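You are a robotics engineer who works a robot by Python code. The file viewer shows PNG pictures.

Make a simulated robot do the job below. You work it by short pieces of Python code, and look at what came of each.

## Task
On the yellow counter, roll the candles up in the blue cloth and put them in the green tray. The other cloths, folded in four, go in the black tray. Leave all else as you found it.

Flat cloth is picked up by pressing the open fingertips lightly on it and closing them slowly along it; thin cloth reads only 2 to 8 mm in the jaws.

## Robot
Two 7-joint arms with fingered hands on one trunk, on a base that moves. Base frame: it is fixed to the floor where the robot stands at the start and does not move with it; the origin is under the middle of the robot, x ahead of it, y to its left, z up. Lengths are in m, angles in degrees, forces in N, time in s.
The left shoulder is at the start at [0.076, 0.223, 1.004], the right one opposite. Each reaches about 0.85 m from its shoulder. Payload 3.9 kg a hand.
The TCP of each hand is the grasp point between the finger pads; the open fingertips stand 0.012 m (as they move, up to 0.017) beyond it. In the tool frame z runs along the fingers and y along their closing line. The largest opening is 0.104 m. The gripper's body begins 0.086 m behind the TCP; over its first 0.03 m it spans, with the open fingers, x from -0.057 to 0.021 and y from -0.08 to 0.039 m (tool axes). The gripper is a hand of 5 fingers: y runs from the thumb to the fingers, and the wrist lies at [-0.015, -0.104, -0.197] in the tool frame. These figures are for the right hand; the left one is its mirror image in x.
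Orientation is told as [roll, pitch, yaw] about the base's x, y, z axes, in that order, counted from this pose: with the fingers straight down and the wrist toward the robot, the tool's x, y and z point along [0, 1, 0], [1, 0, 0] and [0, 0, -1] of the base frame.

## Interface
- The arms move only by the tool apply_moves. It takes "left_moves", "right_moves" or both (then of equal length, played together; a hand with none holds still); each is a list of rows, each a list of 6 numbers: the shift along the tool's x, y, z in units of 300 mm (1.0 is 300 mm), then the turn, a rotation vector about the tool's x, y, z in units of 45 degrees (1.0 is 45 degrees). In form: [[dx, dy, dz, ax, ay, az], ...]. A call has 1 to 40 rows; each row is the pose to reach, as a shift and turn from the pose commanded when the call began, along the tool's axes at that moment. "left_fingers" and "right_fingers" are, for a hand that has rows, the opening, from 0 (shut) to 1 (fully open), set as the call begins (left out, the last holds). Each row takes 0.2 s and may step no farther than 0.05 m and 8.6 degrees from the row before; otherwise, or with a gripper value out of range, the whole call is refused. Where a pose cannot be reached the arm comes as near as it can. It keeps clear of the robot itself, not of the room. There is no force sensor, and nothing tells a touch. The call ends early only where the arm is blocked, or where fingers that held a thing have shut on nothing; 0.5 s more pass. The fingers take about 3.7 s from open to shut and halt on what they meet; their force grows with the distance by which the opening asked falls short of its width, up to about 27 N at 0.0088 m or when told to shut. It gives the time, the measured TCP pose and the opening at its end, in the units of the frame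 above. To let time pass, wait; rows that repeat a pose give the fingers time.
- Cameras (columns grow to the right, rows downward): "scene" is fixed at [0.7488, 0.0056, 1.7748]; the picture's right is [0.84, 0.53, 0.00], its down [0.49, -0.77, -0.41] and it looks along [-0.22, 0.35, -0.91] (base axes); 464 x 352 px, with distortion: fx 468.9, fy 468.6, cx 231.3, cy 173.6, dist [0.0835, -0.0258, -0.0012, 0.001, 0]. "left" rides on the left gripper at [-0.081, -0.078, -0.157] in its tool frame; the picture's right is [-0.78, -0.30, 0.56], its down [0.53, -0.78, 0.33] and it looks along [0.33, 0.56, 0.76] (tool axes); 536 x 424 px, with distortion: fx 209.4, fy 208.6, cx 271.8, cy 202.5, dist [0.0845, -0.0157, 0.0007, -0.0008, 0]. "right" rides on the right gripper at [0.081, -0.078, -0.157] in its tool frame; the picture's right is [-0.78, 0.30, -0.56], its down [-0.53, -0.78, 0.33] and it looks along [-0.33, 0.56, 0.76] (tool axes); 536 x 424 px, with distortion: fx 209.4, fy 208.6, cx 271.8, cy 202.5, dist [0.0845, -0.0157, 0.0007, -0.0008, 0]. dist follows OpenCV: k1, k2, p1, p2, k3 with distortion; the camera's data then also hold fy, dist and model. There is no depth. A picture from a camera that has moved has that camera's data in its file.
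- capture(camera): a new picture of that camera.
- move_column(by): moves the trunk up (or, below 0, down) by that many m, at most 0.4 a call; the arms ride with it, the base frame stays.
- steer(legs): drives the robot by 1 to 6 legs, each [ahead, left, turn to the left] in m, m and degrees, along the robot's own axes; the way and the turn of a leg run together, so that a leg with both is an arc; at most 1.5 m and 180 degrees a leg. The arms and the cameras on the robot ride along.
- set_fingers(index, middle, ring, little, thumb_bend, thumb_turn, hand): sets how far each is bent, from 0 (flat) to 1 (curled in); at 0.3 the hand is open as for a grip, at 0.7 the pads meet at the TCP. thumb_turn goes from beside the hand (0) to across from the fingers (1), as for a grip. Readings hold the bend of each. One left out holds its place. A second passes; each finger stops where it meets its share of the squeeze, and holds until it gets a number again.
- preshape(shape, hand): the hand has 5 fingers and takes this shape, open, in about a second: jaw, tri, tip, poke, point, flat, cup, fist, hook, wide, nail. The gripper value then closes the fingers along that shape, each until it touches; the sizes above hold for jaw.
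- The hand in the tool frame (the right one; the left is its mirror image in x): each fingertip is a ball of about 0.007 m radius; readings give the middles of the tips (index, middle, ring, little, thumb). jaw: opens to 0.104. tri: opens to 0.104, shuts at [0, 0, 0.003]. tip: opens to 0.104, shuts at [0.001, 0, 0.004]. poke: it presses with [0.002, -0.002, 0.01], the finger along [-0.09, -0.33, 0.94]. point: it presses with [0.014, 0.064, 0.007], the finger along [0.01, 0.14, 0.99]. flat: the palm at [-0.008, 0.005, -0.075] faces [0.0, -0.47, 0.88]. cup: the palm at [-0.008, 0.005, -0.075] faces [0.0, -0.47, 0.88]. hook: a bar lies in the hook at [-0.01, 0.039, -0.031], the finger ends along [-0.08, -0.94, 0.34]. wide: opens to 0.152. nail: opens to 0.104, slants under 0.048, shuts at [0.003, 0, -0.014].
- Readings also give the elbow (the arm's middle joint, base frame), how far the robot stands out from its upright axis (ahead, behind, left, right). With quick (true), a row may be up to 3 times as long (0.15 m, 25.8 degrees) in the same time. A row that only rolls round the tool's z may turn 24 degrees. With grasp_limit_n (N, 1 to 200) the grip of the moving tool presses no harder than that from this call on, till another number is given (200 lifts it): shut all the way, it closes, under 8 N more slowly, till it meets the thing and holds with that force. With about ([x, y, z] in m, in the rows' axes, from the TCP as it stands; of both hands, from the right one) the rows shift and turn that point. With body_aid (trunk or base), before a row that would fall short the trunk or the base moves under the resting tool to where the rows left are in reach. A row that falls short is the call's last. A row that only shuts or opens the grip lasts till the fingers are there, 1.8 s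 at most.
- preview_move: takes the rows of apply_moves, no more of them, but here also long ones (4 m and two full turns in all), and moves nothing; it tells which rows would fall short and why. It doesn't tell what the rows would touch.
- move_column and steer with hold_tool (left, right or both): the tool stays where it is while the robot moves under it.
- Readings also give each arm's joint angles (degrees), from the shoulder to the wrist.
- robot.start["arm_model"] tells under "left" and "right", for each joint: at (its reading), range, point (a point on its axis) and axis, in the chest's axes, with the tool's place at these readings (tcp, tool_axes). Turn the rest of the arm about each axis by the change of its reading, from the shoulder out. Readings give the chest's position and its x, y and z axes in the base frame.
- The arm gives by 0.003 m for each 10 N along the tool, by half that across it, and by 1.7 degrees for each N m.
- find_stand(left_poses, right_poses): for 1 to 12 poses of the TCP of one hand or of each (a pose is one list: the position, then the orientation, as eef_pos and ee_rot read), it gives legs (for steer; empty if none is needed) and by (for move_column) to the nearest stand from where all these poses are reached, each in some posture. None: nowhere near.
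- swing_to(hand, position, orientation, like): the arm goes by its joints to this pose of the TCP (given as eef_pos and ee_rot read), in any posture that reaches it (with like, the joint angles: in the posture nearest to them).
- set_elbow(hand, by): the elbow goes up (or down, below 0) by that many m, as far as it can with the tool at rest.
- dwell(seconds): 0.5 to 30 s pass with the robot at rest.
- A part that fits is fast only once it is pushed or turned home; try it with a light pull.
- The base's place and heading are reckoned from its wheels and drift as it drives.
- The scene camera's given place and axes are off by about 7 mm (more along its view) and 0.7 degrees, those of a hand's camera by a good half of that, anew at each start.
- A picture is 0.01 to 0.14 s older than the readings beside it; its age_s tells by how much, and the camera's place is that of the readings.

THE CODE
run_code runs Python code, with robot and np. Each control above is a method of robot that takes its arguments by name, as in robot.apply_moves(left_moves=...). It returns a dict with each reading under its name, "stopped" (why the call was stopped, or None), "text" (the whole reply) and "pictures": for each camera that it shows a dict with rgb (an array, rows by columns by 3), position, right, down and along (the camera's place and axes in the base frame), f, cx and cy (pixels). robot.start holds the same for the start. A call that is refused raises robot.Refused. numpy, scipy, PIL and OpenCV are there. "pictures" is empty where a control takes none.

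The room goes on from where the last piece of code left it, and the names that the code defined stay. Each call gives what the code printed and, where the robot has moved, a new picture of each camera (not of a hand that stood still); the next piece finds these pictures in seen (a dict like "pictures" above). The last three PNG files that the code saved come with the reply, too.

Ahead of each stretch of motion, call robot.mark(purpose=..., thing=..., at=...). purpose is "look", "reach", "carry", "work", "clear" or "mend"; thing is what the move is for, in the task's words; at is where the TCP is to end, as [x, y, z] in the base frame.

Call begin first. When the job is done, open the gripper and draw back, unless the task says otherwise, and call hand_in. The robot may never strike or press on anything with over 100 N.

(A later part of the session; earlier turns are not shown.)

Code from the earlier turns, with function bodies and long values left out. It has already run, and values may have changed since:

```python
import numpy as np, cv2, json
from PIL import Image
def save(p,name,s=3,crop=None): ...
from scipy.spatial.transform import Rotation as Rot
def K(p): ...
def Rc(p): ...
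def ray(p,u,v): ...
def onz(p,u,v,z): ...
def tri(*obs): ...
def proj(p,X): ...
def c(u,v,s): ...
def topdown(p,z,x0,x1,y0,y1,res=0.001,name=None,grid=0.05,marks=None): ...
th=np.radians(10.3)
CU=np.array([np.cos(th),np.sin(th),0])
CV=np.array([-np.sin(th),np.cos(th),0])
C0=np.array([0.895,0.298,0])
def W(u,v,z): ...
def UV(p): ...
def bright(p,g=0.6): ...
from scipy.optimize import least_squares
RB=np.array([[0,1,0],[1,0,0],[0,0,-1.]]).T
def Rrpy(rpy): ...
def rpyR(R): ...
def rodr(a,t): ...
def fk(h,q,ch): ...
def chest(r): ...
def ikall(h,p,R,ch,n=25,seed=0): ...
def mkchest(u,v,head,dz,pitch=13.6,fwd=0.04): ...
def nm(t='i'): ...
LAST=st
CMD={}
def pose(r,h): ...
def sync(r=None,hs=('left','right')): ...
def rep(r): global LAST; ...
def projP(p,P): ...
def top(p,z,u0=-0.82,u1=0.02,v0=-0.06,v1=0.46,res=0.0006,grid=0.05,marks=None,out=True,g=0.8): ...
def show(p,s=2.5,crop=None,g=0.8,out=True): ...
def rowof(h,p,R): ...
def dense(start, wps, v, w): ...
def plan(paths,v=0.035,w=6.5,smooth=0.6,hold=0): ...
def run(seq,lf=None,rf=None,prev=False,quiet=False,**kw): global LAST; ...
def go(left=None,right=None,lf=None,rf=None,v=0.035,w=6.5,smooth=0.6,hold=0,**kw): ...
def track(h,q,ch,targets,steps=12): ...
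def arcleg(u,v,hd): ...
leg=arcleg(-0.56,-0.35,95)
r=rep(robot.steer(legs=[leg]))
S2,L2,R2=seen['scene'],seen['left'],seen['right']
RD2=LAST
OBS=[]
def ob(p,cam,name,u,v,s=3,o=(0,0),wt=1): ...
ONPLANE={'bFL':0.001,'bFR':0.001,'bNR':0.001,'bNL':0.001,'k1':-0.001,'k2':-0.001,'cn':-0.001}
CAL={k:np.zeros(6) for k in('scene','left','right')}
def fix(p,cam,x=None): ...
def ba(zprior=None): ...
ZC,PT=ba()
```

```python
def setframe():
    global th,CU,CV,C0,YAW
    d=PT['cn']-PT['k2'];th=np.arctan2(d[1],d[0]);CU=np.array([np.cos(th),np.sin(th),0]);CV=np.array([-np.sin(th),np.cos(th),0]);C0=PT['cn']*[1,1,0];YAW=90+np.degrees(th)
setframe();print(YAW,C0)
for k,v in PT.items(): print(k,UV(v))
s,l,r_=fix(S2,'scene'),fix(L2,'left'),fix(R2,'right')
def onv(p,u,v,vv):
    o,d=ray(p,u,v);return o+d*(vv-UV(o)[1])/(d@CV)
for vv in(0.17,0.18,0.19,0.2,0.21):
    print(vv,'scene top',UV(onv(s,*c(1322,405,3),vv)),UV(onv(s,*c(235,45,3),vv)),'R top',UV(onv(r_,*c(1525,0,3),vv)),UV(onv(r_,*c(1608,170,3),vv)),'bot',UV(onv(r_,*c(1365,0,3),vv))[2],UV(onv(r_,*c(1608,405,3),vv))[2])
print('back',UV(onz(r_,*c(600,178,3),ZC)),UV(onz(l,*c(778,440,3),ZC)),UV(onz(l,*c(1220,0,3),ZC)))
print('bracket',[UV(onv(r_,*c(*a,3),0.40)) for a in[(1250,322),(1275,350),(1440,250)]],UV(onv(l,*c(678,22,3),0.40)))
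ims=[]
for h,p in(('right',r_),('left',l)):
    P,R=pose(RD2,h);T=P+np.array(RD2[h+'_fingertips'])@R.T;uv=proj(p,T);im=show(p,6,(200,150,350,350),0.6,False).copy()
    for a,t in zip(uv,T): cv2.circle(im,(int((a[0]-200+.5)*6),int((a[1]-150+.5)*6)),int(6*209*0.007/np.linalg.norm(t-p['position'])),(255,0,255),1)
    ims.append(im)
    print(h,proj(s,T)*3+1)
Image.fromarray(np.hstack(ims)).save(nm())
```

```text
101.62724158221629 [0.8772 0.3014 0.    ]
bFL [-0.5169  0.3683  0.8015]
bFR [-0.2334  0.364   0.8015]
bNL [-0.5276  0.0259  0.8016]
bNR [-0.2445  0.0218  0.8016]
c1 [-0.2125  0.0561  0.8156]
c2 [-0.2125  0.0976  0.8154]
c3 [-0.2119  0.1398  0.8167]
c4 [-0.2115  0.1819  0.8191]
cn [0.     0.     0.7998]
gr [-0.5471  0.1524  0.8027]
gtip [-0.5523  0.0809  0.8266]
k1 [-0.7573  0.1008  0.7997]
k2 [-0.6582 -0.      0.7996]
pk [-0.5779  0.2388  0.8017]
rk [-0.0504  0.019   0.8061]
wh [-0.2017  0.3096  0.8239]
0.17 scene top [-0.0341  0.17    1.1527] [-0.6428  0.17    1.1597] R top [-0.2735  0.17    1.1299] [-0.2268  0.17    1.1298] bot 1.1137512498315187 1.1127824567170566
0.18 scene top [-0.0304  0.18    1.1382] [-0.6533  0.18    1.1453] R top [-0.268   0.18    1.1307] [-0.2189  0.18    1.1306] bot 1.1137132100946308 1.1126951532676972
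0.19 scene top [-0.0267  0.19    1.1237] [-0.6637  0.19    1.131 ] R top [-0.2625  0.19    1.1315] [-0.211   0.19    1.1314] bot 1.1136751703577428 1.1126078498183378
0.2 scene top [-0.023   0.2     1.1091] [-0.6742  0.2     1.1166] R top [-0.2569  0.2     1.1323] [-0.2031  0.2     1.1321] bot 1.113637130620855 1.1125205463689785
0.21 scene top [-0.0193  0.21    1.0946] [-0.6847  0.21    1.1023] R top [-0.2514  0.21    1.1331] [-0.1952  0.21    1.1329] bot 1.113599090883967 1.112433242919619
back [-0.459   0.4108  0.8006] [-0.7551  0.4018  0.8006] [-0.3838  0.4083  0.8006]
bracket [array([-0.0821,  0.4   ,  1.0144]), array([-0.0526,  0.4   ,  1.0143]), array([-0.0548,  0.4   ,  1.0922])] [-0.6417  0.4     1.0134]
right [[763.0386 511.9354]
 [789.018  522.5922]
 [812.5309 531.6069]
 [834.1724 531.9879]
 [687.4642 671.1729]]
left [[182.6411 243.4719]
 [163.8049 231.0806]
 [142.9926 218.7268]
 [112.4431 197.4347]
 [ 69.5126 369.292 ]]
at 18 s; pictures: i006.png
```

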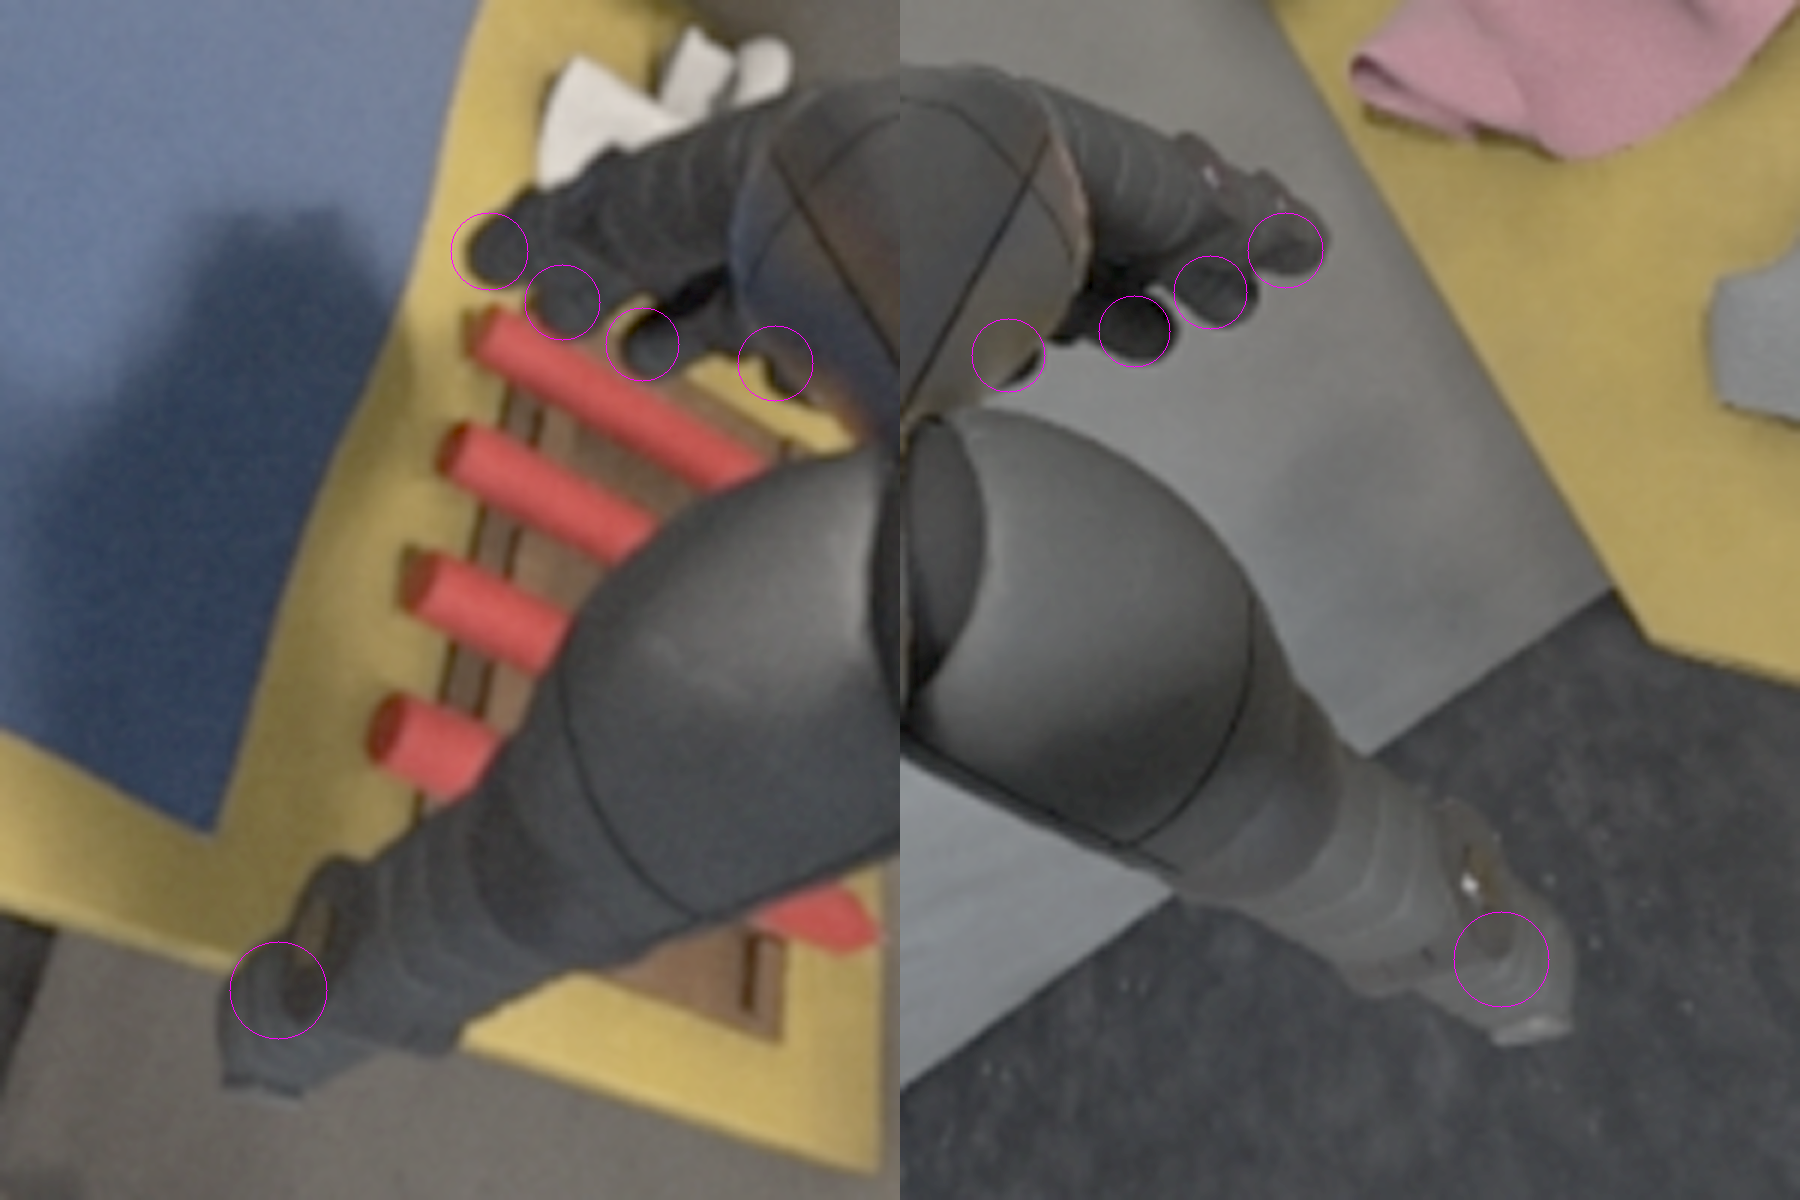

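```python
def HR(yaw=0,pitch=0,roll=0):
    # counter-relative; pitch>0 points the fingers forward (wrist low); roll about the closing line
    return Rot.from_euler('z',YAW+yaw,degrees=True).as_matrix()@Rot.from_euler('y',-pitch,degrees=True).as_matrix()@Rot.from_euler('x',roll,degrees=True).as_matrix()@RB
def P(u,v,h,yaw=0,pitch=0,roll=0,k=None):
    t=(W(u,v,ZC+h),HR(yaw,pitch,roll));return t if k is None else t+(k,)
def op(w): return float(np.clip(w/0.104,0,1))
robot.mark(purpose='reach',thing='candle',at=list(W(-0.125,0.056,0.82)))
r=rep(robot.set_elbow(hand='right',by=-0.06));sync()
r=go(right=[P(-0.19,0.056,0.09)],rf=op(0.03));print(r['stands out'],r['right_fingertips'])
```

```text
t 19.1 stopped None
  left uvz [-0.7494  0.086   0.9627] rot [-0.1, 0.0, 95.7] w 0.1038 elb [-1.02 -0.17  1.07] q [28, 54, -34, 132, 34, -87, 52]
  right uvz [-0.2941  0.0428  0.9593] rot [0.0, -0.1, 95.9] w 0.1038 elb [-0.22 -0.27  0.94] q [13, 19, -8, 131, 14, -104, 19]
t 20.5 stopped None
  left uvz [-0.7486  0.0859  0.9631] rot [0.0, 0.0, 95.7] w 0.1038 elb [-1.02 -0.17  1.07] q [28, 54, -34, 132, 35, -87, 52]
  right uvz [-0.1886  0.0556  0.8913] rot [0.1, 0.1, 101.3] w 0.0329 elb [-0.17 -0.32  0.95] q [4, 27, 6, 116, 30, -83, 2]
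[0.49, 0.33, 0.56, 0.44] [[0.0066, 0.0224, 0.005], [-0.0117, 0.022, 0.0037], [-0.0273, 0.0232, -0.0007], [-0.0423, 0.0247, -0.012], [-0.0006, -0.0248, 0.0031]]
at 21 s; pictures: scene, right
```

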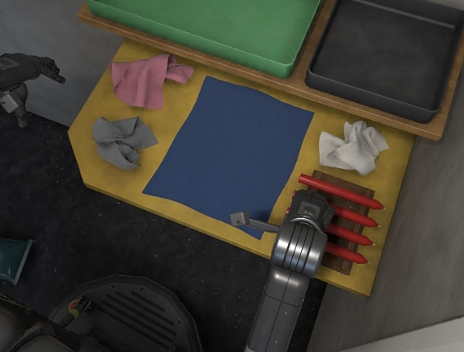

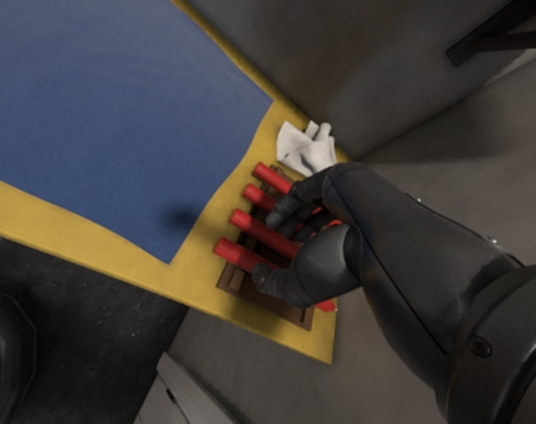

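```python
R3=seen['right'];show(R3,6,(140,80,380,380));
```

```text
at 21 s; pictures: im007.png
```

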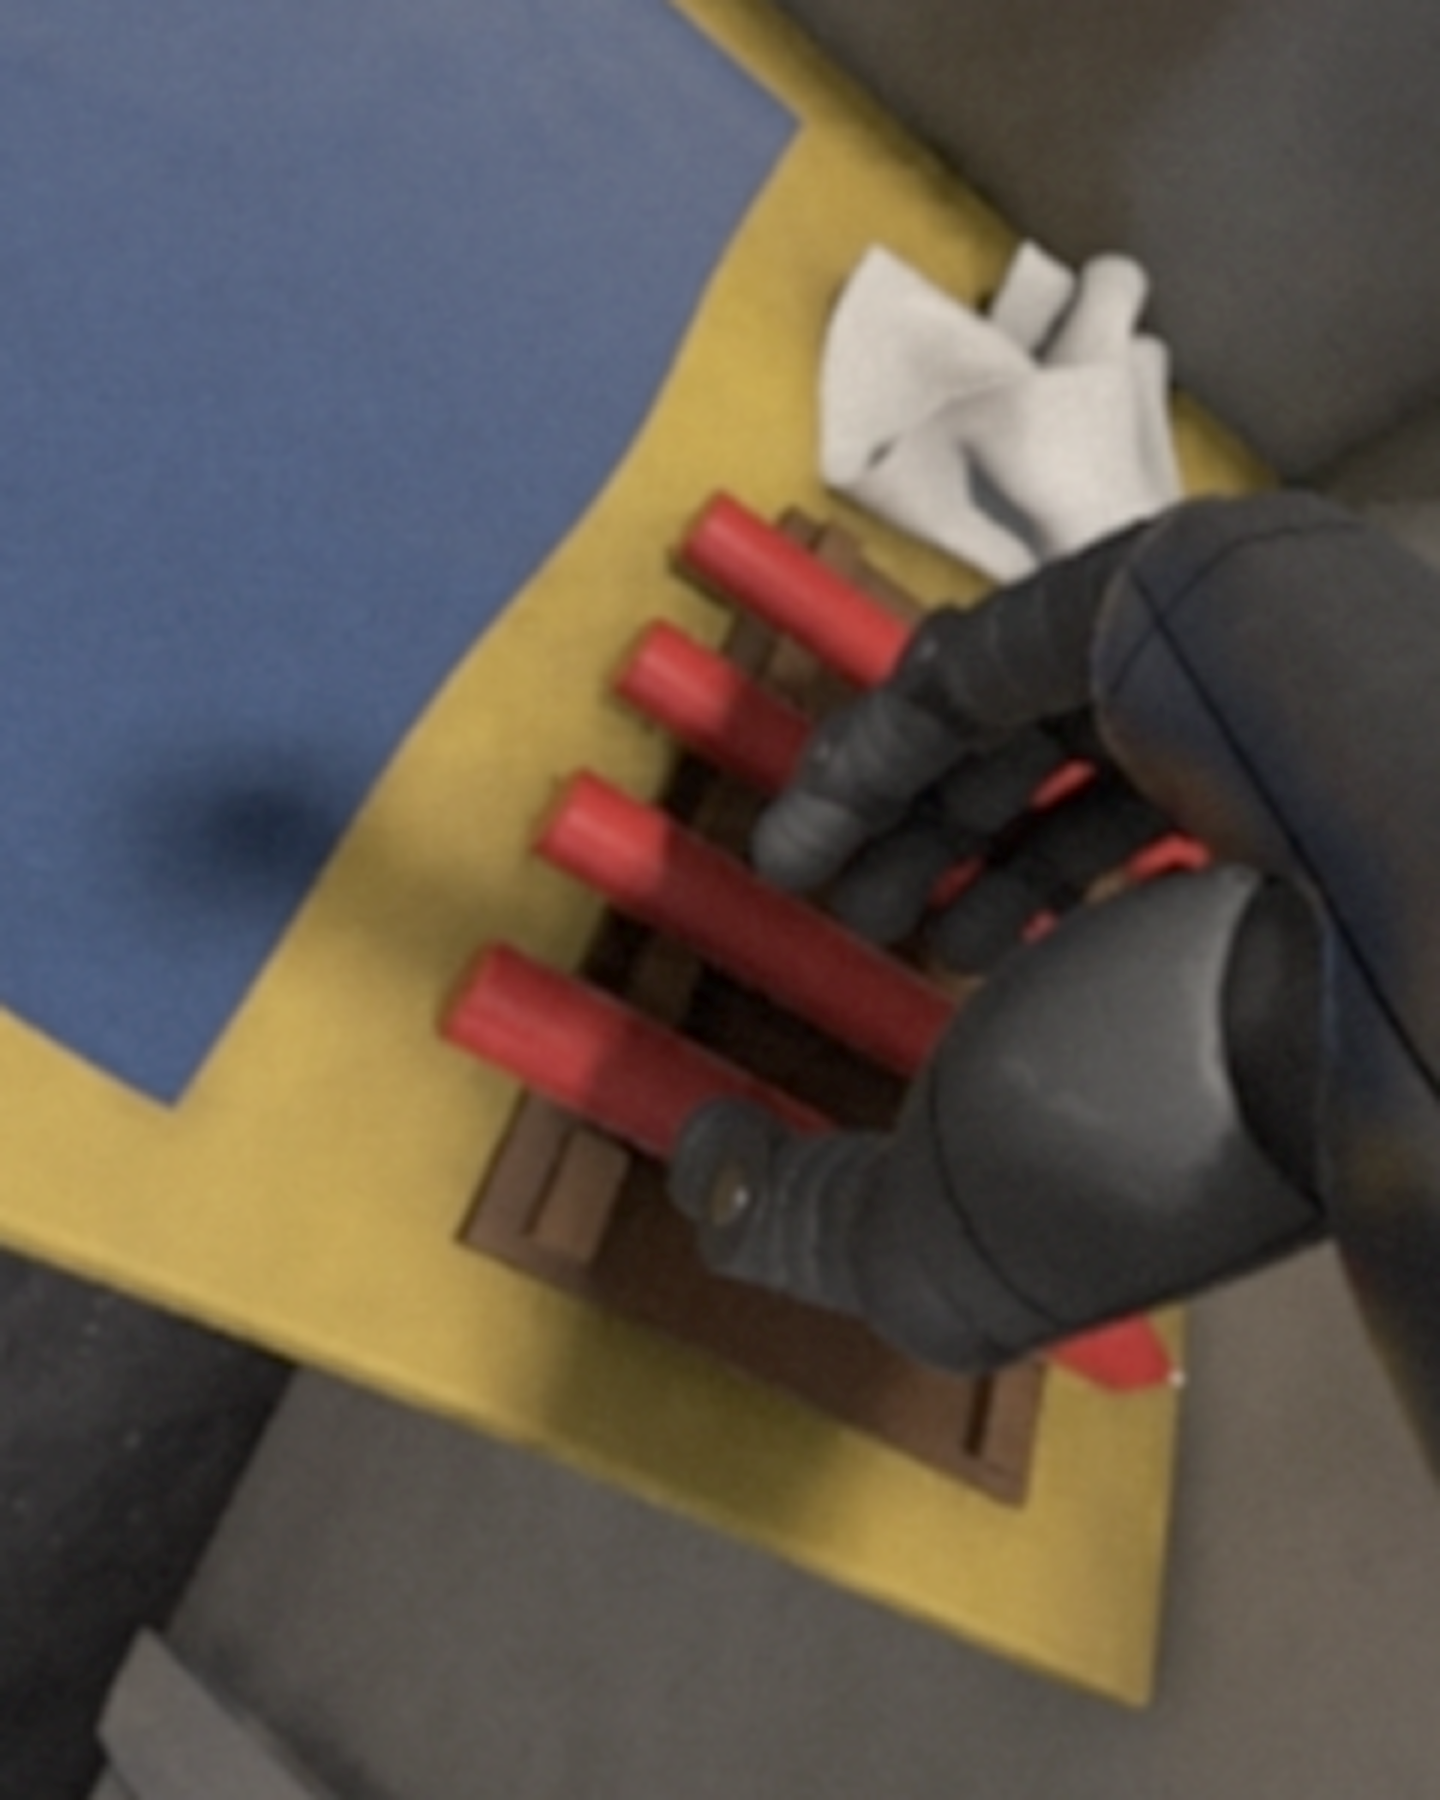

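```python
RD3=LAST
for n_,a in dict(bFR=(803,124),bNR=(174,1109),cn=(1150,1698),c1=(468,981),c2=(558,800),c3=(636,650),c4=(700,520),rk=(1025,1508),wh=(875,243),rk2=(458,1243),wick=(1178,1379)).items(): ob(R3,'right',n_,*a,s=6,o=(140,80))
ob(S2,'scene','rk2',855,751);ob(S2,'scene','wick',1107,788)
KNOWN={}
def tips(r,h): p,R=pose(r,h);return p+np.array(r[h+'_fingertips'])@R.T
for tag,p,cam,r,h,pix,s_,o in [('a',R2,'right',RD2,'right',{0:(502,252),1:(572,305),2:(652,348)},6,(200,150)),('b',L2,'left',RD2,'left',{0:(392,243),1:(318,293),2:(235,333)},6,(200,150)),('c',R3,'right',RD3,'right',{0:(797,845),1:(880,900),2:(970,930)},6,(140,80)),('d',S2,'scene',RD2,'left',{0:(184,240),4:(67,372)},3,(0,0))]:
    for i,a in pix.items(): KNOWN[tag+str(i)]=tips(r,h)[i];ob(p,cam,tag+str(i),*a,s=s_,o=o,wt=0.5)
def ba(zprior=None):
    names=sorted({o[2] for o in OBS}-set(KNOWN));P0=[]
    for n_ in names:
        o=[(a[0],a[3],a[4]) for a in OBS if a[2]==n_];P0.append(tri(*o)[0] if len(o)>1 else onz(*o[0],0.79))
    x0=np.r_[np.zeros(18),0.79,np.ravel(P0)]
    def f(x):
        cal=dict(scene=x[:6],left=x[6:12],right=x[12:18]);P=dict(zip(names,x[19:].reshape(-1,3)));P.update(KNOWN);r=[]
        for p,cam,n_,u,v,wt in OBS: r+=list((proj(fix(p,cam,cal[cam]),P[n_])[0]-[u,v])/0.5*wt)
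        for n_,dz in ONPLANE.items():
            if n_ in P: r.append((P[n_][2]-x[18]-dz)/0.0007)
        r+=list(x[:3]/0.015)+list(x[3:6]/0.015)
        for k in(6,12): r+=list(x[k:k+3]/0.003)+list(x[k+3:k+6]/0.005)
        if zprior: r.append((x[18]-zprior[0])/zprior[1])
        return np.array(r)
    s=least_squares(f,x0,x_scale=0.01,loss='soft_l1');x=s.x
    CAL.update(scene=x[:6],left=x[6:12],right=x[12:18]);cov=np.linalg.inv(s.jac.T@s.jac)
    print('cost',s.cost,'z',x[18],'+-',cov[18,18]**.5,CAL)
    return x[18],dict(zip(names,x[19:].reshape(-1,3)))
ZC,PT=ba();setframe();print(YAW,C0)
for k,v in PT.items(): print(k,UV(v))
top(fix(R3,'right'),PT['c1'][2],-0.3,0.02,-0.02,0.25,0.0003,0.01);top(fix(S2,'scene'),PT['c1'][2],-0.3,0.02,-0.02,0.25,0.0003,0.02);
```

```text
cost 703.2608486179261 z 0.8228723594827452 +- 0.005556199667159178 {'scene': array([ 0.0545, -0.0265, -0.0597, -0.0119, -0.0356, -0.0582]), 'left': array([ 0.0002, -0.0006, -0.0298,  0.0099,  0.0047, -0.0649]), 'right': array([ 0.0605,  0.0042, -0.0033,  0.0309, -0.0321, -0.0352])}
104.37827457614026 [0.9241 0.3365 0.    ]
bFL [-0.5364  0.3814  0.8236]
bFR [-0.2443  0.376   0.8239]
bNL [-0.549   0.0264  0.8239]
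bNR [-0.254   0.0212  0.8241]
c3 [-0.2221  0.1419  0.8476]
c4 [-0.2226  0.1843  0.8498]
cn [0.     0.     0.8222]
gr [-0.57    0.1604  0.8184]
gtip [-0.5769  0.0843  0.8415]
k1 [-0.787   0.1012  0.8219]
k2 [-0.6885  0.      0.8216]
pk [-0.6023  0.2503  0.8189]
rk [-0.053   0.0196  0.8314]
rk2 [-0.1959  0.0198  0.824 ]
wh [-0.2112  0.3189  0.8483]
wick [-0.023   0.0569  0.8426]
Traceback (most recent call last):
  File "code17", line 29, in <module>
    top(fix(R3,'right'),PT['c1'][2],-0.3,0.02,-0.02,0.25,0.0003,0.01);top(fix(S2,'scene'),PT['c1'][2],-0.3,0.02,-0.02,0.25,0.0003,0.02);
                        ~~^^^^^^
KeyError: 'c1'
at 21 s; pictures: none, as the robot has not moved
```

```python
for i,o in enumerate(OBS):
    if o[5]==0.5 and o[2] in('c0','c1','c2'): OBS[i]=o[:2]+('t'+o[2],)+o[3:]
for k in('c0','c1','c2'): KNOWN['t'+k]=KNOWN.pop(k)
ZC,PT=ba();setframe();print(YAW,C0)
for k,v in PT.items(): print(k,UV(v))
top(fix(R3,'right'),PT['c1'][2],-0.3,0.02,-0.02,0.25,0.0003,0.02);top(fix(S2,'scene'),PT['c1'][2],-0.3,0.02,-0.02,0.25,0.0003,0.02);
```

```text
cost 22.36600337629293 z 0.8031581010206607 +- 0.0023773595306678203 {'scene': array([-0.0103, -0.0091,  0.0082, -0.0047, -0.0109, -0.0127]), 'left': array([-0.0013,  0.0009, -0.0014,  0.0021,  0.001 ,  0.0023]), 'right': array([-0.0021, -0.0004,  0.0008,  0.0051,  0.001 ,  0.0053])}
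101.46284406429845 [0.8715 0.2983 0.    ]
bFL [-0.5129  0.3656  0.804 ]
bFR [-0.2318  0.3615  0.8041]
bNL [-0.5232  0.0262  0.8042]
bNR [-0.242   0.0216  0.8043]
c1 [-0.211   0.0567  0.8203]
c2 [-0.2113  0.0974  0.8211]
c3 [-0.2107  0.1388  0.8223]
c4 [-0.2107  0.1802  0.8238]
cn [0.     0.     0.8023]
gr [-0.5425  0.1516  0.8045]
gtip [-0.5477  0.0805  0.8287]
k1 [-0.7513  0.1     0.8022]
k2 [-0.6529  0.      0.8021]
pk [-0.5733  0.2374  0.8036]
rk [-0.0503  0.0194  0.8102]
rk2 [-0.1867  0.0201  0.8034]
wh [-0.2002  0.3078  0.8257]
wick [-0.0216  0.0547  0.8215]
at 21 s; pictures: top008.png, top009.png
```

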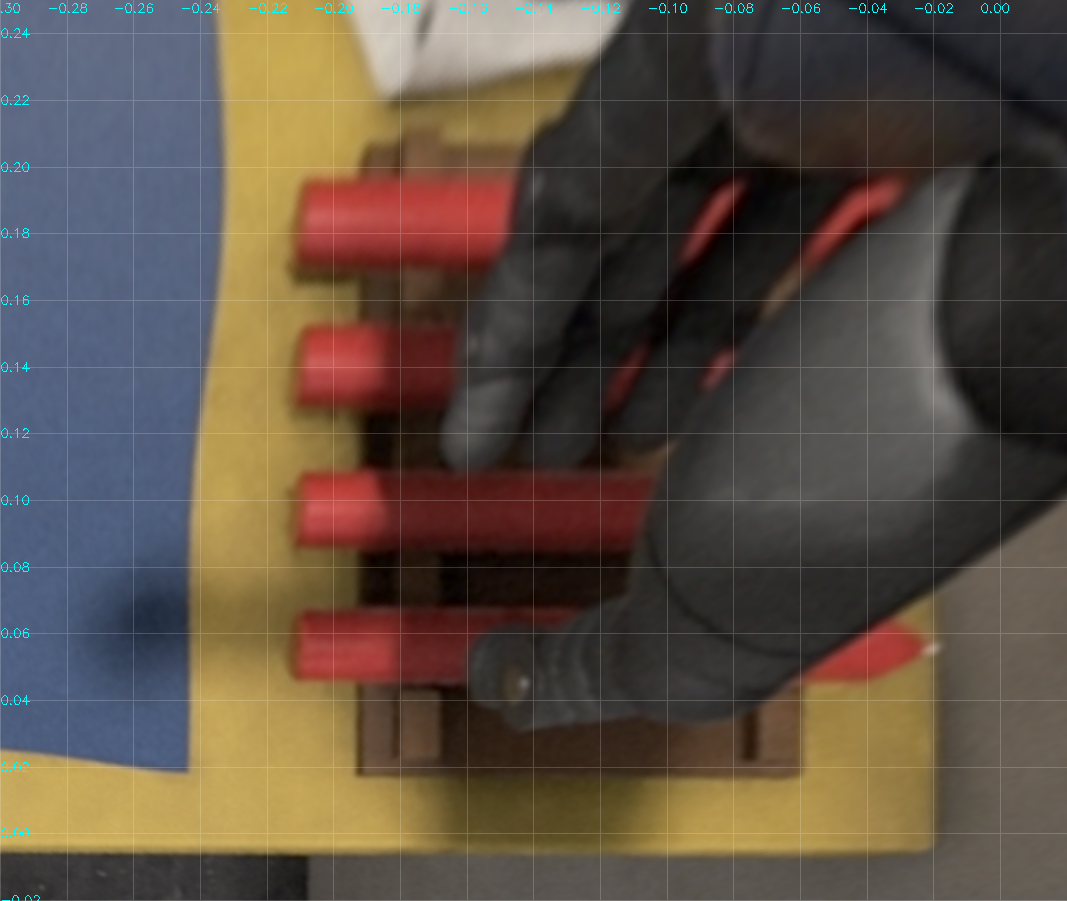

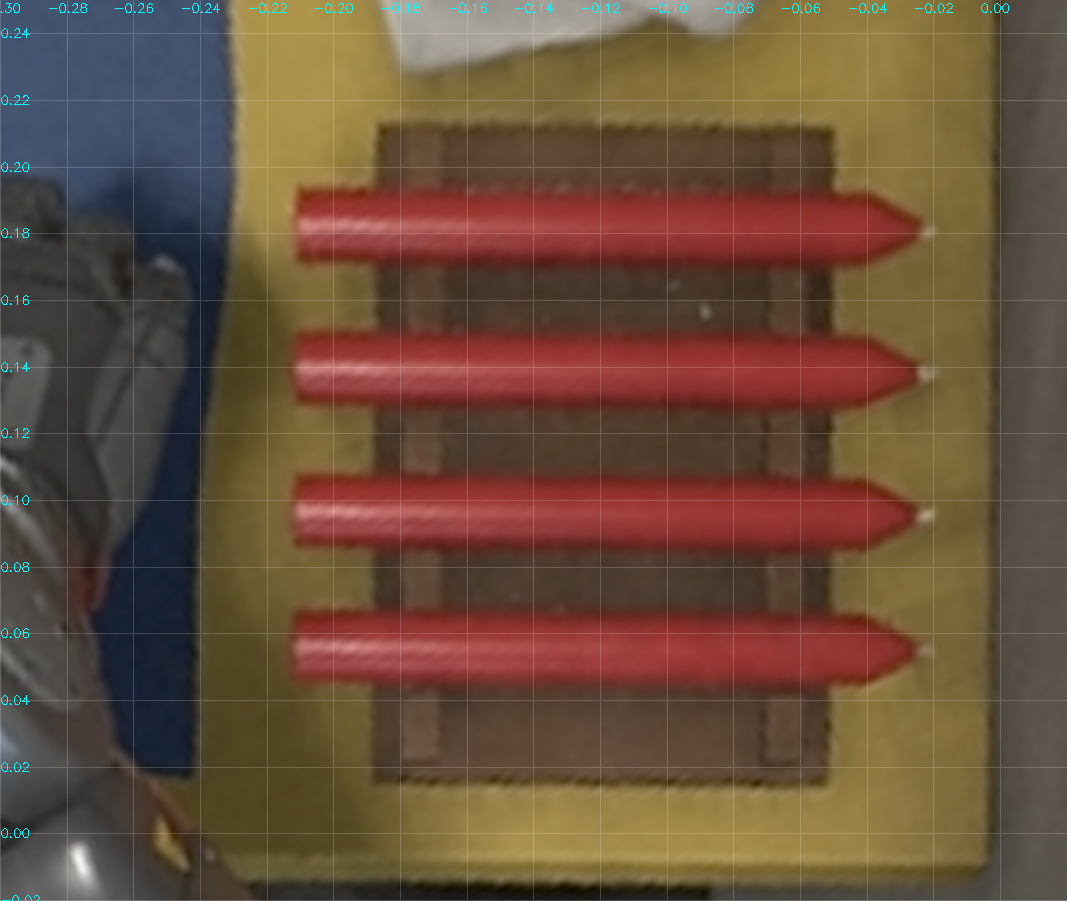

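```python
def hold(hs,n=1,lf=None,rf=None,**kw):
    return run({h:[CMD[h]]*n for h in hs},lf,rf,**kw)
robot.mark(purpose='reach',thing='candle',at=list(W(-0.125,0.0545,ZC+0.0215)))
r=go(right=[P(-0.125,0.0545,0.06),P(-0.125,0.0545,0.0215,k=0.4)]);print(r['right_fingertips'])
r=hold(['right'],1,rf=0,grasp_limit_n=9);print(r['right_fingertips'],r['right_bend'])
```

```text
t 22.3 stopped None
  left uvz [-0.7424  0.0854  0.9633] rot [0.0, 0.0, 95.7] w 0.1038 elb [-1.01 -0.17  1.07] q [28, 54, -34, 132, 35, -87, 52]
  right uvz [-0.1233  0.0541  0.8255] rot [0.0, 0.0, 101.3] w 0.0304 elb [-0.16 -0.34  0.96] q [0, 29, 10, 103, 35, -69, -8]
[[0.0066, 0.0224, 0.005], [-0.0108, 0.0222, 0.0019], [-0.0267, 0.0223, 0.0002], [-0.0433, 0.0244, -0.0127], [-0.0001, -0.023, 0.0032]]
t 23.8 stopped None
  left uvz [-0.7425  0.0857  0.9631] rot [0.0, 0.0, 95.7] w 0.1038 elb [-1.01 -0.17  1.07] q [28, 54, -34, 132, 35, -87, 52]
  right uvz [-0.1234  0.0545  0.8252] rot [0.0, 0.0, 101.3] w 0.0161 elb [-0.16 -0.34  0.96] q [0, 29, 10, 103, 35, -69, -8]
[[0.006, 0.0156, 0.0034], [-0.0107, 0.0166, 0.0039], [-0.028, 0.0148, -0.0008], [-0.0435, 0.0124, -0.0117], [-0.0003, -0.0136, 0.0035]] [0.63, 0.63, 0.64, 0.68, 0.65, 1.0]
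at 24 s; pictures: scene, right
```

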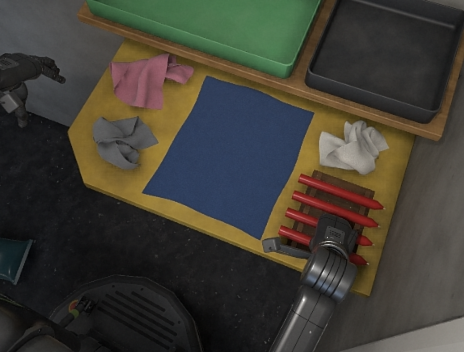

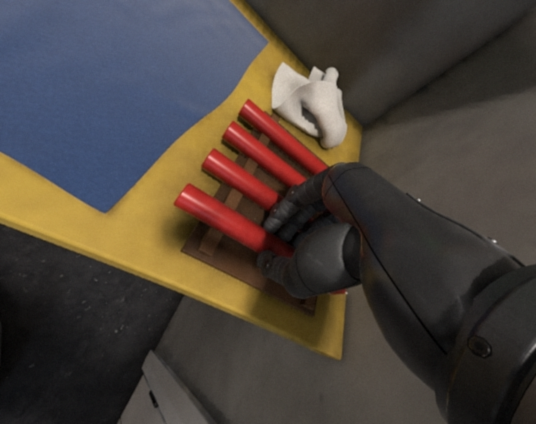

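```python
R4=seen['right'];RD4=LAST
def overlay(p,cam,pts,s=6,crop=(150,90,380,370),rad=None,g=0.6,out=True):
    q=fix(p,cam);im=show(q,s,crop,g,False).copy()
    for t,a in zip(pts,proj(q,pts)):
        rr=3 if rad is None else int(s*q['f']*rad/np.linalg.norm(t-q['position']))
        cv2.circle(im,(int((a[0]-crop[0]+.5)*s),int((a[1]-crop[1]+.5)*s)),rr,(0,255,255),1)
    if out: Image.fromarray(im).save(nm())
    return im
overlay(R4,'right',np.vstack([tips(LAST,'right'),[PT[k] for k in('c1','c2','c3','c4')]]),rad=0.007);
```

```text
at 24 s; pictures: i010.png
```

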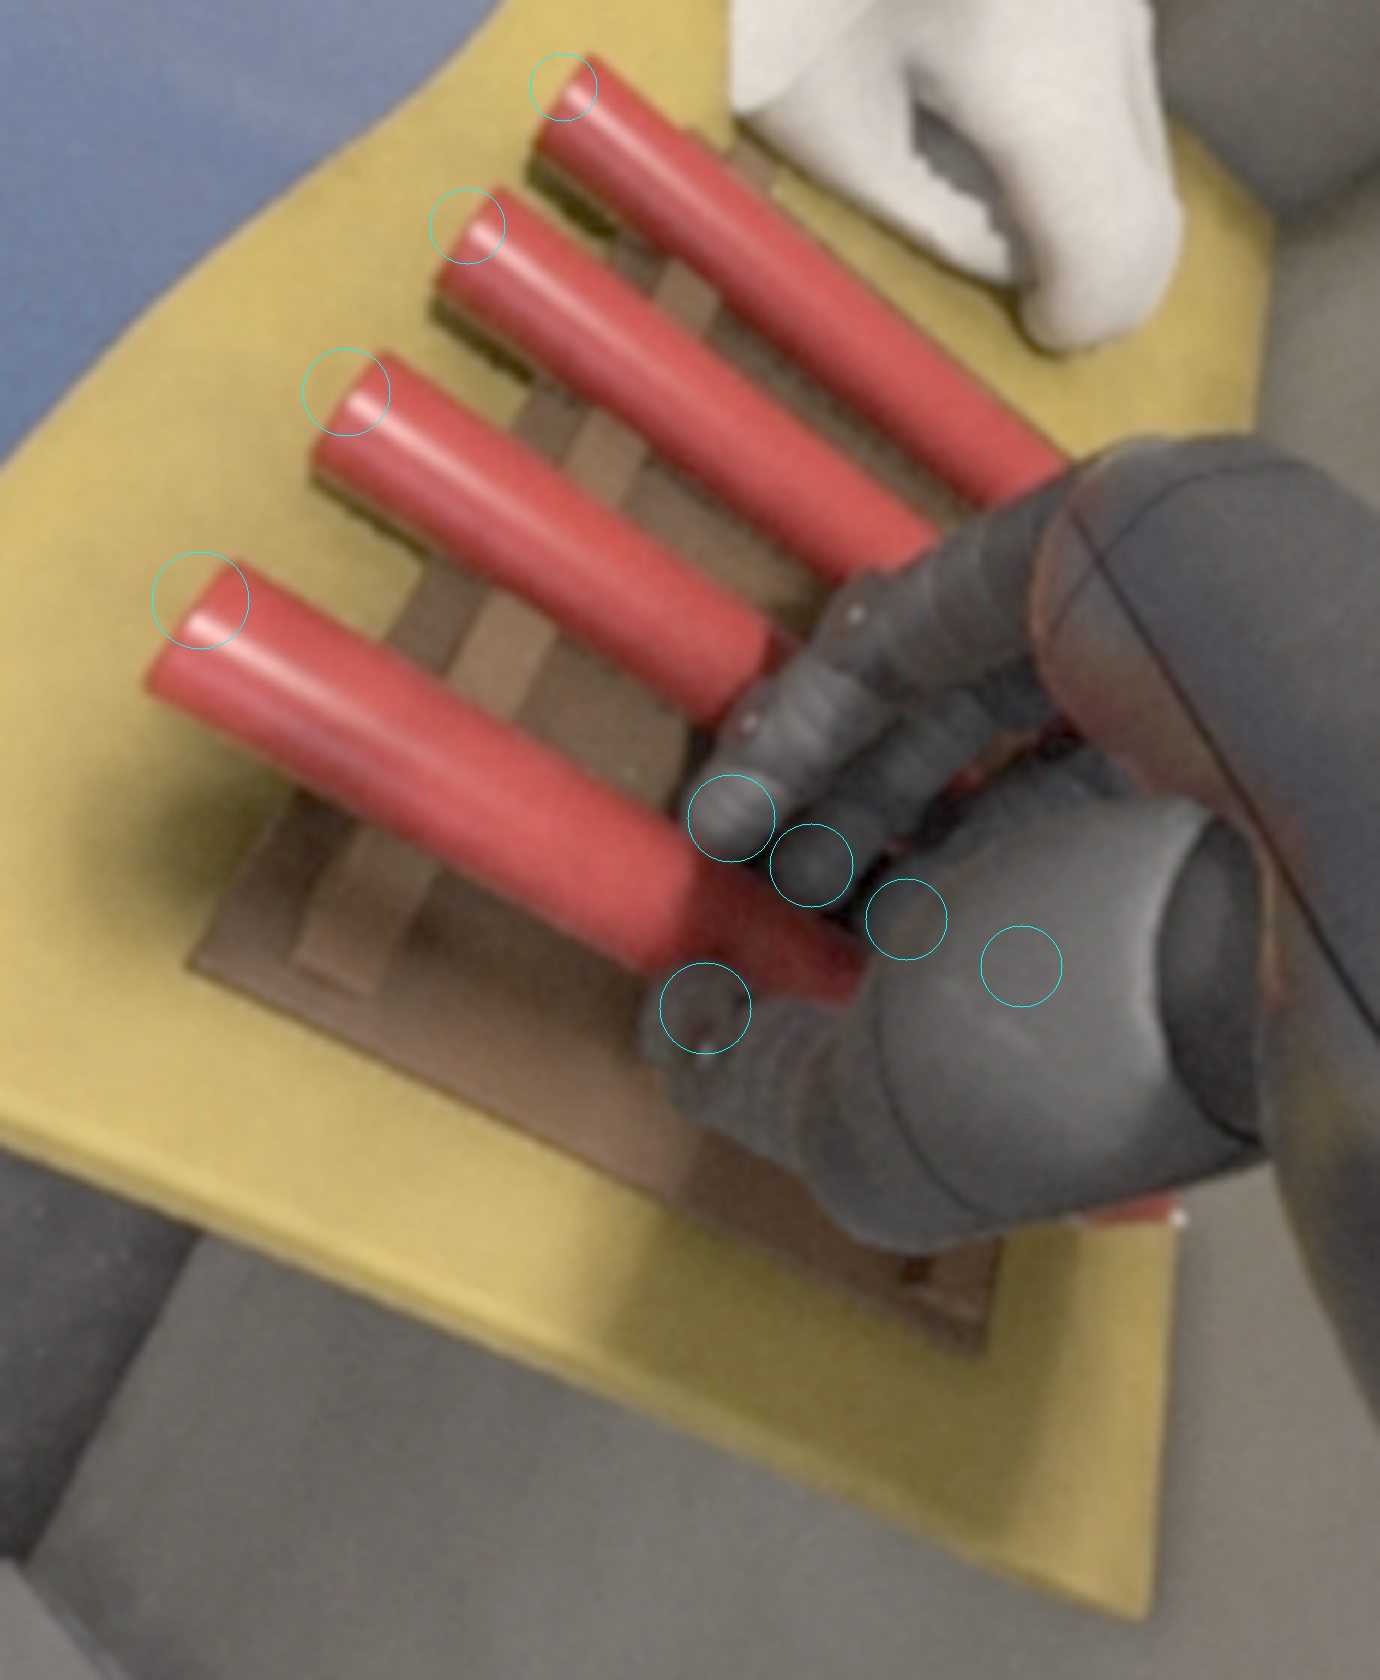

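```python
for n_,a in dict(c2=(347,402),c3=(467,235),c4=(563,97),rk2=(184,966),cn=(1148,1612),rk=(985,1360),c1=(190,620)).items(): ob(R4,'right',n_,*a,s=6,o=(150,90))
show(R4,6,(80,20,300,240));
for i,a in {0:(735,815),1:(815,862)}.items(): KNOWN['e'+str(i)]=tips(RD4,'right')[i];ob(R4,'right','e'+str(i),*a,s=6,o=(150,90),wt=0.5)
ZC,PT=ba();print(YAW,C0)
for k,v in PT.items(): print(k,UV(v))
print(UV(tips(RD4,'right')[0]),UV(tips(RD4,'right')[4]))
```

```text
cost 29.60082802034779 z 0.802273944312899 +- 0.0021574332485894444 {'scene': array([-0.0118, -0.0084,  0.0075, -0.0048, -0.0097, -0.0105]), 'left': array([-0.0015,  0.0009, -0.0011,  0.0025,  0.0013,  0.0035]), 'right': array([-0.002 , -0.0015,  0.0001, -0.0006, -0.0007,  0.0072])}
101.46284406429845 [0.8715 0.2983 0.    ]
bFL [-0.5126  0.3659  0.8031]
bFR [-0.2311  0.3608  0.8031]
bNL [-0.5238  0.0261  0.8033]
bNR [-0.2424  0.0209  0.8034]
c1 [-0.211   0.055   0.8186]
c2 [-0.2109  0.0968  0.82  ]
c3 [-0.2103  0.1384  0.8211]
c4 [-0.2099  0.1802  0.8221]
cn [ 0.0005 -0.0031  0.8014]
gr [-0.5429  0.1514  0.8047]
gtip [-0.548   0.0804  0.8285]
k1 [-0.7517  0.1004  0.8013]
k2 [-0.6532  0.0001  0.8013]
pk [-0.5734  0.2374  0.8034]
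rk [-0.0503  0.0177  0.8101]
rk2 [-0.1879  0.0189  0.8049]
wh [-0.1997  0.3071  0.8249]
wick [-0.0216  0.0534  0.8213]
[-0.1294  0.0702  0.8218] [-0.1232  0.0409  0.8217]
at 24 s; pictures: im011.png
```

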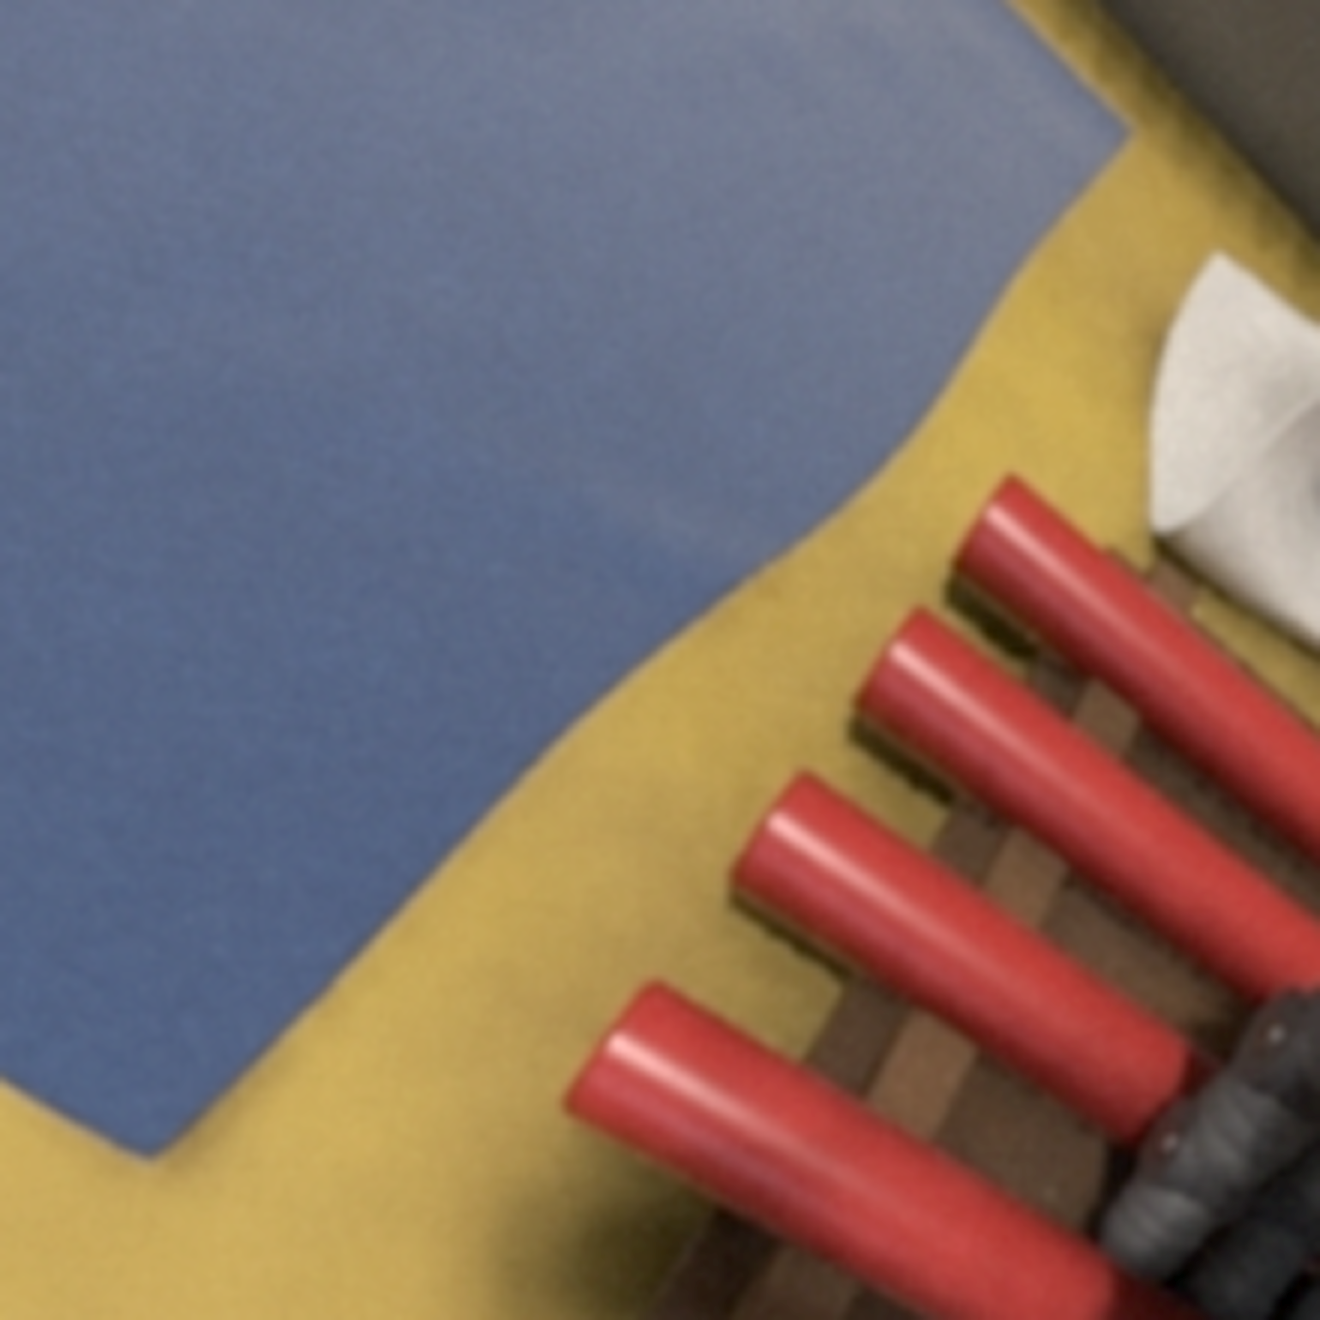

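```python
for n_,a in dict(bFR=(1135,130),bNR=(151,1164),wh=(1219,249)).items(): ob(R4,'right',n_,*a,s=6,o=(80,20))
def ba(zprior=None,verbose=False):
    names=sorted({o[2] for o in OBS}-set(KNOWN));P0=[]
    for n_ in names:
        o=[(a[0],a[3],a[4]) for a in OBS if a[2]==n_];P0.append(tri(*o)[0] if len(o)>1 else onz(*o[0],0.79))
    x0=np.r_[np.zeros(18),0.79,np.ravel(P0)]
    def f(x):
        cal=dict(scene=x[:6],left=x[6:12],right=x[12:18]);P=dict(zip(names,x[19:].reshape(-1,3)));P.update(KNOWN);r=[]
        for p,cam,n_,u,v,wt in OBS: r+=list((proj(fix(p,cam,cal[cam]),P[n_])[0]-[u,v])/0.5*wt)
        for n_,dz in ONPLANE.items():
            if n_ in P: r.append((P[n_][2]-x[18]-dz)/0.0007)
        for n_ in('c1','c3','c4','wick'): r.append((P[n_][2]-P['c2'][2])/0.0004)
        r+=list(x[:3]/0.015)+list(x[3:6]/0.015)
        for k in(6,12): r+=list(x[k:k+3]/0.003)+list(x[k+3:k+6]/0.005)
        if zprior: r.append((x[18]-zprior[0])/zprior[1])
        return np.array(r)
    s=least_squares(f,x0,x_scale=0.01,loss='soft_l1');x=s.x
    CAL.update(scene=x[:6],left=x[6:12],right=x[12:18]);cov=np.linalg.inv(s.jac.T@s.jac)
    print('cost',s.cost,'z',x[18],'+-',cov[18,18]**.5,CAL)
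    if verbose:
        rr=f(x)
        for i,o in enumerate(OBS):
            e=rr[2*i:2*i+2]*0.5/o[5]
            if np.abs(e).max()>0.6: print('  ',o[1],o[2],e.round(1))
    return x[18],dict(zip(names,x[19:].reshape(-1,3)))
ZC,PT=ba(verbose=True)
for k in('c1','c2','c3','c4','rk','rk2','bNR','cn'): print(k,UV(PT[k]))
r4=fix(R4,'right');z=PT['c2'][2]
for a,b in[((657,980),(565,1105)),((805,770),(733,880))]:
    d1,d2=[ray(r4,*(np.array(c(*k,6))+[80,20]))[1] for k in(a,b)];print('dia',np.arccos(d1@d2)*np.linalg.norm(PT['c1' if a[0]==657 else 'c2']-r4['position']))
```

```text
cost 31.766810350314564 z 0.8022283774599912 +- 0.0017621973265356872 {'scene': array([-0.0144, -0.0112,  0.0064, -0.0074, -0.0071, -0.0111]), 'left': array([-0.0015,  0.0009, -0.0012,  0.0021,  0.0017,  0.0043]), 'right': array([-0.0019, -0.0016,  0.0002, -0.0014, -0.001 ,  0.0059])}
   scene cn [-0.2  2.1]
   scene gtip [ 0.3 -1.4]
   right cn [-0.5  1. ]
   right c2 [ 0.6 -0.4]
   right c3 [ 0.4 -0.8]
   right c4 [-0.1 -0.8]
   right c1 [-0.8  1.9]
   right c2 [-0.2  1.3]
   right c3 [-0.2  0.8]
   right c4 [0.  0.7]
   left b0 [-0.6  1.1]
   left b1 [-0.8 -0.3]
   right tc1 [ 0.8 -0.3]
   scene d0 [-0.1  1.2]
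   scene d4 [ 1.1 -0.3]
   right c1 [ 0.4 -1. ]
c1 [-0.2113  0.0544  0.8206]
c2 [-0.2109  0.0963  0.8207]
c3 [-0.2103  0.1386  0.8207]
c4 [-0.2098  0.1814  0.8208]
rk [-0.0499  0.0178  0.8099]
rk2 [-0.1879  0.0188  0.8052]
bNR [-0.2422  0.0208  0.8034]
cn [ 0.001  -0.003   0.8013]
dia 0.019402836474417928
dia 0.01938479928997379
at 24 s; pictures: none, as the robot has not moved
```

```python
robot.mark(purpose='carry',thing='candle',at=list(W(-0.387,0.205,ZC+0.0145)))
r=go(right=[P(-0.125,0.0545,0.062,k=0.6),P(-0.25,0.10,0.068),P(-0.387,0.205,0.045),P(-0.387,0.205,0.0145,k=0.35)]);print(r['right_fingertips'])
```

```text
t 27.2 stopped None
  left uvz [-0.7433  0.0864  0.9628] rot [-0.1, 0.0, 95.7] w 0.1038 elb [-1.01 -0.17  1.07] q [28, 54, -34, 132, 35, -87, 52]
  right uvz [-0.386   0.2066  0.8178] rot [-0.1, -0.1, 101.2] w 0.0146 elb [-0.24 -0.17  0.98] q [32, 13, -36, 82, 10, -68, 29]
[[0.006, 0.0152, 0.0042], [-0.0111, 0.0151, 0.003], [-0.0288, 0.0127, -0.0002], [-0.0435, 0.0124, -0.0117], [-0.0003, -0.0136, 0.0035]]
at 27 s; pictures: scene, right
```

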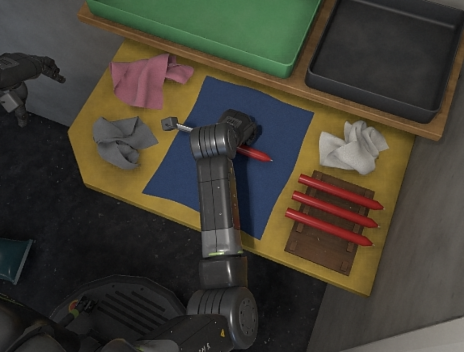

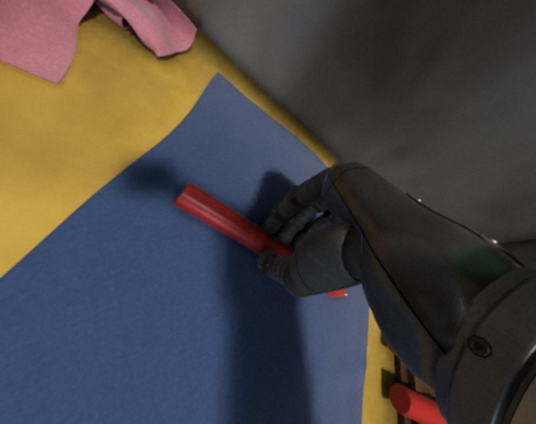

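```python
R5=seen['right'];RD5=LAST;show(R5,4,(0,0,400,340),0.6)
robot.mark(purpose='clear',thing='candle',at=list(W(-0.387,0.205,ZC+0.06)))
r=hold(['right'],1,rf=op(0.028));print(r['right_fingertips']);show(r['pictures']['right'],4,(100,100,400,340),0.6)
robot.mark(purpose='reach',thing='candle',at=list(W(-0.125,0.095,ZC+0.0205)))
r=go(right=[P(-0.387,0.205,0.05,k=0.5),P(-0.25,0.14,0.07),P(-0.125,0.095,0.058),P(-0.125,0.095,0.0205,k=0.4)]);print(r['right_fingertips'])
```

```text
t 29.1 stopped None
  left uvz [-0.7433  0.0865  0.9627] rot [-0.1, 0.1, 95.7] w 0.1038 elb [-1.01 -0.17  1.07] q [28, 54, -34, 132, 35, -87, 52]
  right uvz [-0.3851  0.2055  0.8178] rot [-0.1, 0.0, 101.2] w 0.0257 elb [-0.24 -0.17  0.97] q [31, 13, -36, 83, 10, -68, 29]
[[0.006, 0.021, 0.0038], [-0.0114, 0.0215, 0.0047], [-0.0278, 0.0213, 0.0002], [-0.0431, 0.0226, -0.012], [0.0, -0.0222, 0.0032]]
Traceback (most recent call last):
  File "code24", line 4, in <module>
    r=hold(['right'],1,rf=op(0.028));print(r['right_fingertips']);show(r['pictures']['right'],4,(100,100,400,340),0.6)
                                                                       ~~~~~~~~~~~~~^^^^^^^^^
KeyError: 'right'
at 29 s; pictures: scene, right, im012.png
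```

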